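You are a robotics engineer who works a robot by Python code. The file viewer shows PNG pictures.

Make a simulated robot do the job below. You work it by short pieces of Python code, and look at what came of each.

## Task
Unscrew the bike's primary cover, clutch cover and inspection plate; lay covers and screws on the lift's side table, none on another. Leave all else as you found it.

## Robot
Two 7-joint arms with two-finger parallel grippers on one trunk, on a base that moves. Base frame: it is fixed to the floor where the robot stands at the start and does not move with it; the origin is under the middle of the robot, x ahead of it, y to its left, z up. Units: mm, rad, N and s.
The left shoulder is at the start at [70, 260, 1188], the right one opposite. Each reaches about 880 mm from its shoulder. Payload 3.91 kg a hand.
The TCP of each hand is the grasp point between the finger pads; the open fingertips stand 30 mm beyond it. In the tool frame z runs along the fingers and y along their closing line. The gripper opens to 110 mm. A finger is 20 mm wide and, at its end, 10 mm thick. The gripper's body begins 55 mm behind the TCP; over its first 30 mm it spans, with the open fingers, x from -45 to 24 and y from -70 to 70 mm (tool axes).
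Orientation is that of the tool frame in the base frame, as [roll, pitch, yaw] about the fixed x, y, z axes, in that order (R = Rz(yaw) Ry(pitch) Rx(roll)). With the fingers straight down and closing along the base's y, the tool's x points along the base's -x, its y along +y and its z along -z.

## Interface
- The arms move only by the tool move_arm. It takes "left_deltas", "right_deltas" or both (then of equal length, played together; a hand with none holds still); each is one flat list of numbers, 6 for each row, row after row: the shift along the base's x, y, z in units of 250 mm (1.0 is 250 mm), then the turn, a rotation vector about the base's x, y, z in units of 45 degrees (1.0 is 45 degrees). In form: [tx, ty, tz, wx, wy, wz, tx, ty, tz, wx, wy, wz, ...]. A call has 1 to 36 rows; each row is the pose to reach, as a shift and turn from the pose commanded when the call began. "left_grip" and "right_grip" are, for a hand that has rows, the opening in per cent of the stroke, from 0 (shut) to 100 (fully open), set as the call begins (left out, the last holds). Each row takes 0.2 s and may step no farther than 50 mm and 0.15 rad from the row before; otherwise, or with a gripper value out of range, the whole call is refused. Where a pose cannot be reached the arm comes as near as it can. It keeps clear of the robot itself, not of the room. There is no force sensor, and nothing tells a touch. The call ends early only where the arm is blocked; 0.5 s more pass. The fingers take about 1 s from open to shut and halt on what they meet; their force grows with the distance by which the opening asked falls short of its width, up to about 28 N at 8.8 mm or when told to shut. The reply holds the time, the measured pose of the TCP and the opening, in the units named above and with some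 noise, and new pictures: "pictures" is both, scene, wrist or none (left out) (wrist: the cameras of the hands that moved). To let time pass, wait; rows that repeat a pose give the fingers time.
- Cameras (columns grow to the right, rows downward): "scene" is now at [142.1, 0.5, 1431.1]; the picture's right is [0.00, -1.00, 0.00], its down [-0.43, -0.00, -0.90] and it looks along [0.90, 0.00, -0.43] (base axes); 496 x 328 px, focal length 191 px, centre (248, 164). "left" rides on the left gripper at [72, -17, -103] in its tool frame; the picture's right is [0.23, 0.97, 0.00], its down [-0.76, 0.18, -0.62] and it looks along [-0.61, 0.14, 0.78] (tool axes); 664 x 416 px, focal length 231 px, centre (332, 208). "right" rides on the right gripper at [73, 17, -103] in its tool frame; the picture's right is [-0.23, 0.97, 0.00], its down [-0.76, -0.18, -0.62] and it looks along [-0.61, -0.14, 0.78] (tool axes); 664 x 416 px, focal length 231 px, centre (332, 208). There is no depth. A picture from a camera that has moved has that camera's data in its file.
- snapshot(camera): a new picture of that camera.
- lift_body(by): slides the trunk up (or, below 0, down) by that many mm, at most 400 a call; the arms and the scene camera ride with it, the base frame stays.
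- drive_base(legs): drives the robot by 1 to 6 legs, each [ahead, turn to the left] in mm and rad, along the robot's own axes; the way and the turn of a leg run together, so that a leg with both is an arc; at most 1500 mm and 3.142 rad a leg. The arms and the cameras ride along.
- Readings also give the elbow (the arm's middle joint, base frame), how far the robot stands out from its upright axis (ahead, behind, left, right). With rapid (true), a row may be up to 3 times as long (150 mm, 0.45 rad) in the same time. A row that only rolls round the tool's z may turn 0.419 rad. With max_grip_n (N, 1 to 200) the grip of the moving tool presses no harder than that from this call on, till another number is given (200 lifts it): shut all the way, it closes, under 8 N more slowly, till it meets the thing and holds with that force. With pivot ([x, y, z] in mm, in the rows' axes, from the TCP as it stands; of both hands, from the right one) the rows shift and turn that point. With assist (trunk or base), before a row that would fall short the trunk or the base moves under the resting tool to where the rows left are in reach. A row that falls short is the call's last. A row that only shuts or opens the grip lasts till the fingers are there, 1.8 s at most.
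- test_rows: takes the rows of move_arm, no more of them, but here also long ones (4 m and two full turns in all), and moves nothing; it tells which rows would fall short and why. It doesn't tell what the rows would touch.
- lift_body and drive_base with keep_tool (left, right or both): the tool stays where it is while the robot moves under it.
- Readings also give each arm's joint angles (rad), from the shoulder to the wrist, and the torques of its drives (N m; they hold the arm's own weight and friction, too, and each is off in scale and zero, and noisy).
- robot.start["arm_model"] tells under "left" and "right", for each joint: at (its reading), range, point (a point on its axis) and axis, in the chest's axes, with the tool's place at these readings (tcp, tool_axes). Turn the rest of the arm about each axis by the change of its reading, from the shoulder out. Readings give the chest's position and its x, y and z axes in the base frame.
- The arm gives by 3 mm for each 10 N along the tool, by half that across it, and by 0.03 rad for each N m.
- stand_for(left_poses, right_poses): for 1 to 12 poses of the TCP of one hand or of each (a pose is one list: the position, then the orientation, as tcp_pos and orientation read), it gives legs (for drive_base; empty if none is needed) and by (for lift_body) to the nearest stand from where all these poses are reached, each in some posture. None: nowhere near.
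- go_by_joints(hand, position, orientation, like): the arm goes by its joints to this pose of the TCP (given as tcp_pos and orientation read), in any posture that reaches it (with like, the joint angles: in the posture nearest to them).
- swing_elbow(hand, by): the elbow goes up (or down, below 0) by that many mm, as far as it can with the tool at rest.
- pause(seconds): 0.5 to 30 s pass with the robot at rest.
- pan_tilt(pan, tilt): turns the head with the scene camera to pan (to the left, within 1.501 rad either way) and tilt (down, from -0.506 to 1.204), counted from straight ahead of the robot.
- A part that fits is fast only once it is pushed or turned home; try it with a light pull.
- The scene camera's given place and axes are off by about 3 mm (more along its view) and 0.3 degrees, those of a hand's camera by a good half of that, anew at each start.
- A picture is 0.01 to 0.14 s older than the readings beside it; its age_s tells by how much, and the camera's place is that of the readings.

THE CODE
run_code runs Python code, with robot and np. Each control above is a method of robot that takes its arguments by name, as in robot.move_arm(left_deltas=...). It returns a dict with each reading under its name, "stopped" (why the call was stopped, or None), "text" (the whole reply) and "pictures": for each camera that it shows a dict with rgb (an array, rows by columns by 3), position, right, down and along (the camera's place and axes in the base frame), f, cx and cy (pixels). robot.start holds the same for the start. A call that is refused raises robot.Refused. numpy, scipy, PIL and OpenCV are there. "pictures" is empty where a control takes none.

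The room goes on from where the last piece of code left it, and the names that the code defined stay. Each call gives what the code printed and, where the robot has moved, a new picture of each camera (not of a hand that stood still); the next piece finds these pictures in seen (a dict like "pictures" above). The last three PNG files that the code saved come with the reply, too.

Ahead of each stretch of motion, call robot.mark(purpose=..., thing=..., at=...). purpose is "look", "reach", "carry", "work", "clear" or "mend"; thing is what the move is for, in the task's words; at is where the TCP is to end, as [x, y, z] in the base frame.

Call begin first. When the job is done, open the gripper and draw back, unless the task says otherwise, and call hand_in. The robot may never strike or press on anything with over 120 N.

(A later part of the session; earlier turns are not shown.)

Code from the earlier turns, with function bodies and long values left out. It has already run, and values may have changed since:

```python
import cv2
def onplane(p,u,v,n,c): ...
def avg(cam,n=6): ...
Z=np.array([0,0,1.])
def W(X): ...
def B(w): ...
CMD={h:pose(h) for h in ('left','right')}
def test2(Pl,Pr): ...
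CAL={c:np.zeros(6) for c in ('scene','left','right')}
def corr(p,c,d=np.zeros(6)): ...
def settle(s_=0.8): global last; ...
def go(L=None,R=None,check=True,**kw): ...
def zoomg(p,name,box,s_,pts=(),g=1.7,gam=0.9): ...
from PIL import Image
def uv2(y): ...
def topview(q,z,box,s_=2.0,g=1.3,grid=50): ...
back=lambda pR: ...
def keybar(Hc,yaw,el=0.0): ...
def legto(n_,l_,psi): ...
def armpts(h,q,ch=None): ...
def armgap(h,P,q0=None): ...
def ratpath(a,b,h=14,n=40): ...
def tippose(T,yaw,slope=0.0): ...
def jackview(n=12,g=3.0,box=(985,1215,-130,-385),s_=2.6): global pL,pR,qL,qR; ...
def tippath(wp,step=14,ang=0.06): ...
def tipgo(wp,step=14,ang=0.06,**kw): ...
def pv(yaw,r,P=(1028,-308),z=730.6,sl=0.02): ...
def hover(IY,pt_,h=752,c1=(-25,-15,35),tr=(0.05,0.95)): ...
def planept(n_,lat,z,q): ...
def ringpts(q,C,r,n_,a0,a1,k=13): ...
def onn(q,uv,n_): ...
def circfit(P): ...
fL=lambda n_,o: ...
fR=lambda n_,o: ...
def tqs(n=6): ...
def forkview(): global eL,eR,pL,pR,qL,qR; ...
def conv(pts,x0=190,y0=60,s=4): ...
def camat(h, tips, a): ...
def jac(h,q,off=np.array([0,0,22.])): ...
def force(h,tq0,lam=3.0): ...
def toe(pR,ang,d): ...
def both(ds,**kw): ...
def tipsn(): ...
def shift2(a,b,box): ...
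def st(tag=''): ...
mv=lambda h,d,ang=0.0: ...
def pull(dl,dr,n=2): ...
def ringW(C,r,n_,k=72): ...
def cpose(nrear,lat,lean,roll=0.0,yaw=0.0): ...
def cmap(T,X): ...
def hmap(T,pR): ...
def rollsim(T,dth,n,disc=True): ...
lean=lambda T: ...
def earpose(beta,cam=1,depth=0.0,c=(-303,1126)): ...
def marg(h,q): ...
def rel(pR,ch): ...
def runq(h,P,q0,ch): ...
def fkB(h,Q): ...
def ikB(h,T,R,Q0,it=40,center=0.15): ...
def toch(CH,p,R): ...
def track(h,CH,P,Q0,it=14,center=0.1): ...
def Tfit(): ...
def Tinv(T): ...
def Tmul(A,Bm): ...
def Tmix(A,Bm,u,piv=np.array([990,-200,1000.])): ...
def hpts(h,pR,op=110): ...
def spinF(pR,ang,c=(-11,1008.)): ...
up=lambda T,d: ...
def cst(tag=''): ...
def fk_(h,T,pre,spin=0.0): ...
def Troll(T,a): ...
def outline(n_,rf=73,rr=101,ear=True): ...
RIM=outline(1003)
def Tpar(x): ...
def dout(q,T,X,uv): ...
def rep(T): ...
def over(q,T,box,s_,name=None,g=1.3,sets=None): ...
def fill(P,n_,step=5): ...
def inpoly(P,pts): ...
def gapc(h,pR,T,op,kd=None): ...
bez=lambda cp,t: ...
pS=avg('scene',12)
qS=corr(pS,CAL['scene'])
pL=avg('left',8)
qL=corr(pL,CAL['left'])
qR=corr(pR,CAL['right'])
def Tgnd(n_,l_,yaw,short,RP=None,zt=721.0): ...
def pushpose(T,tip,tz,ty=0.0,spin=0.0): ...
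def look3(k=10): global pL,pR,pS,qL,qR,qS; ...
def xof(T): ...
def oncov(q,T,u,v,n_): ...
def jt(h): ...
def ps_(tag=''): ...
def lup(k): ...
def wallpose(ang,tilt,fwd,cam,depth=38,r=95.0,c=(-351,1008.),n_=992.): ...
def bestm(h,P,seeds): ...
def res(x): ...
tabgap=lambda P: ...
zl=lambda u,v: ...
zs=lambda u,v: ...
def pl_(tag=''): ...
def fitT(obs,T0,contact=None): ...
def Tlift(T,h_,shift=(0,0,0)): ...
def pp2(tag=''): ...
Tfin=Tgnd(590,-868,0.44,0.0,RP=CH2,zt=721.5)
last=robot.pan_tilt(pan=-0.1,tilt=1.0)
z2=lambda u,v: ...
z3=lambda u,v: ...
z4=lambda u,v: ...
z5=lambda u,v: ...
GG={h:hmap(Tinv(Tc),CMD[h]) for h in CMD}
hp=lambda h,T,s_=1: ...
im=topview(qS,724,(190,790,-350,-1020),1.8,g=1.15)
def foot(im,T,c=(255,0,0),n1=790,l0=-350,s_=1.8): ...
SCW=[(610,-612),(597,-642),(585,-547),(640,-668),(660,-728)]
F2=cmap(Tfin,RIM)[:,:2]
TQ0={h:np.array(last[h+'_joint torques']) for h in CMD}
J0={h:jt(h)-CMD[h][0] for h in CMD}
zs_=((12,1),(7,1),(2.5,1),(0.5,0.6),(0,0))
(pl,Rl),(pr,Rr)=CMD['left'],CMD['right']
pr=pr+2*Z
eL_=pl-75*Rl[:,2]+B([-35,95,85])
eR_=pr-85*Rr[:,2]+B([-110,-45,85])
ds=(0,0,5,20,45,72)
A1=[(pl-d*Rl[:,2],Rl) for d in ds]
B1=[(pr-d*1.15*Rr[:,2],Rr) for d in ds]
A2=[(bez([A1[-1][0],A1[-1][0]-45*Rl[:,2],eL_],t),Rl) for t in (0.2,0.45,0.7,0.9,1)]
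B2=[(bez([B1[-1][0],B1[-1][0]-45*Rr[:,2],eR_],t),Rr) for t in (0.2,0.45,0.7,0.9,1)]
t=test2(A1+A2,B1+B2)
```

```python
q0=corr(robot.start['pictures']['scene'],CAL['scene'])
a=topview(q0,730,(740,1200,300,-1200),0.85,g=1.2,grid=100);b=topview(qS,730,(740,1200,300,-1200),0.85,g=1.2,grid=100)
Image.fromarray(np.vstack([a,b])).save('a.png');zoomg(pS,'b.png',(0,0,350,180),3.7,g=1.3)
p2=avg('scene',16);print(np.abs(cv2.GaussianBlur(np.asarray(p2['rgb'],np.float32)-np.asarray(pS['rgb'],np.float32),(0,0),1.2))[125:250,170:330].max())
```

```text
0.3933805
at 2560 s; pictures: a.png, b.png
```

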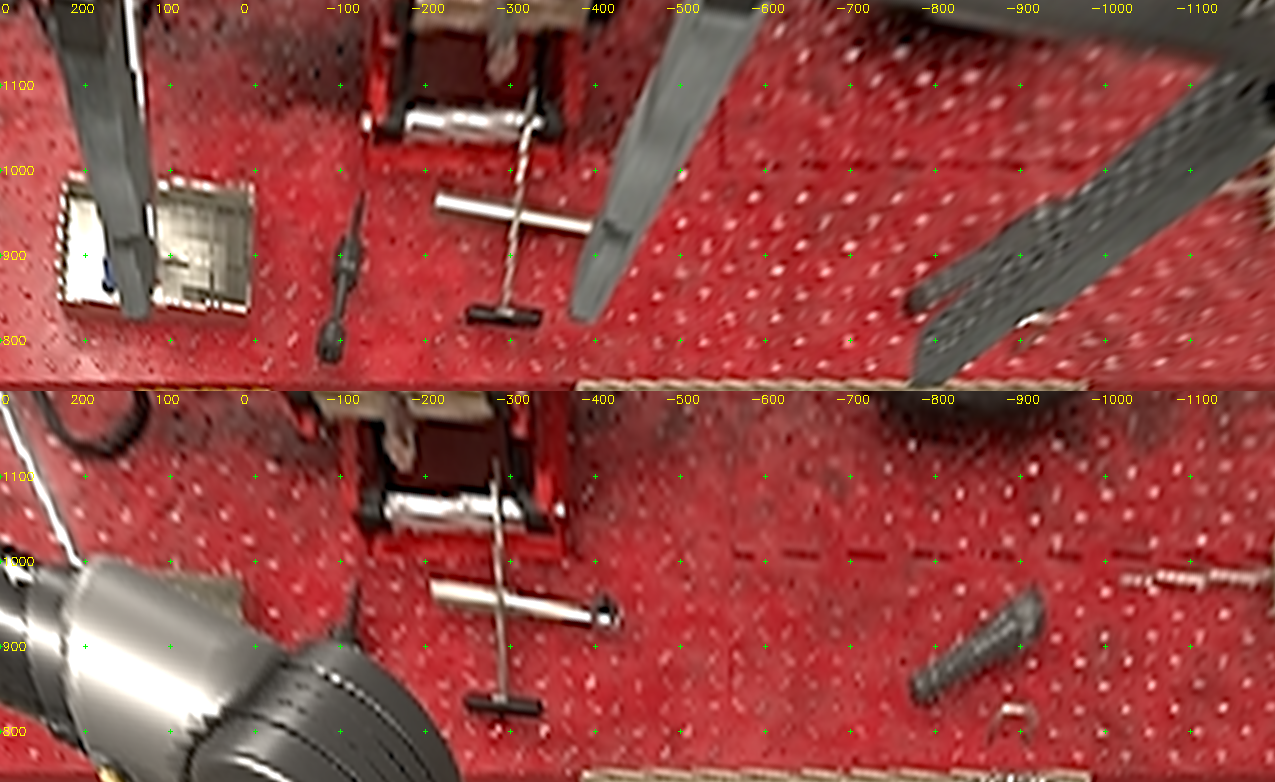

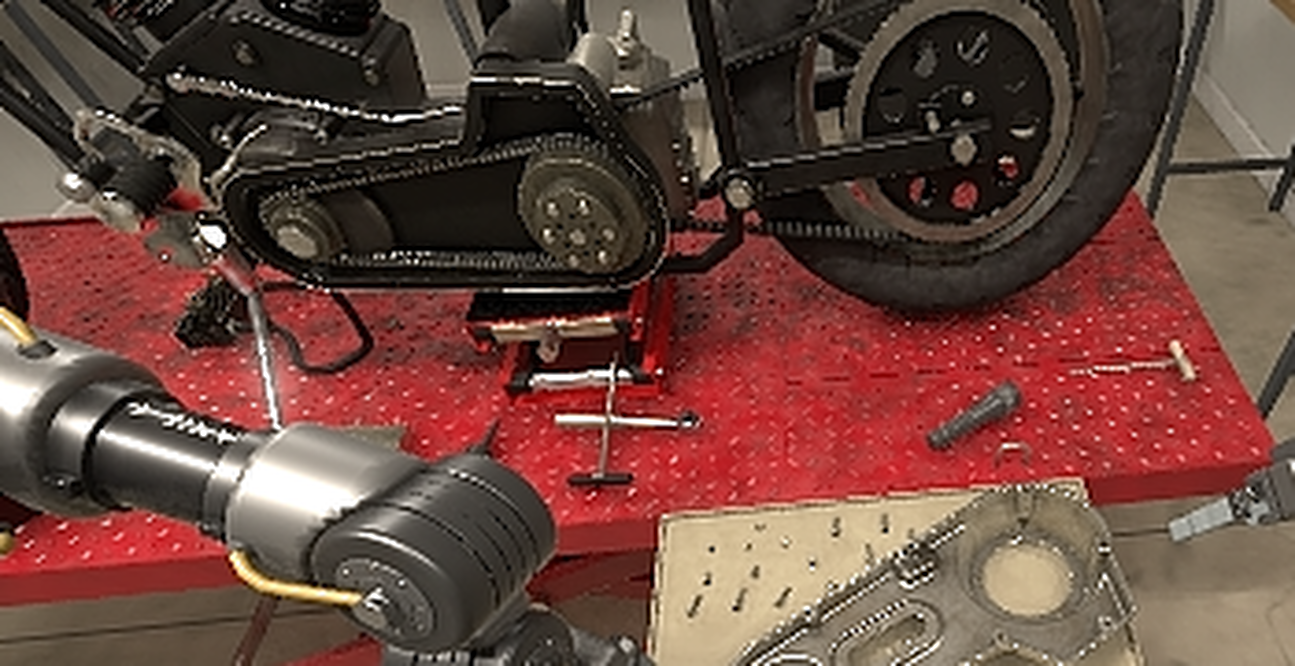

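Request:
hand_in()

```text
Handed in.
```

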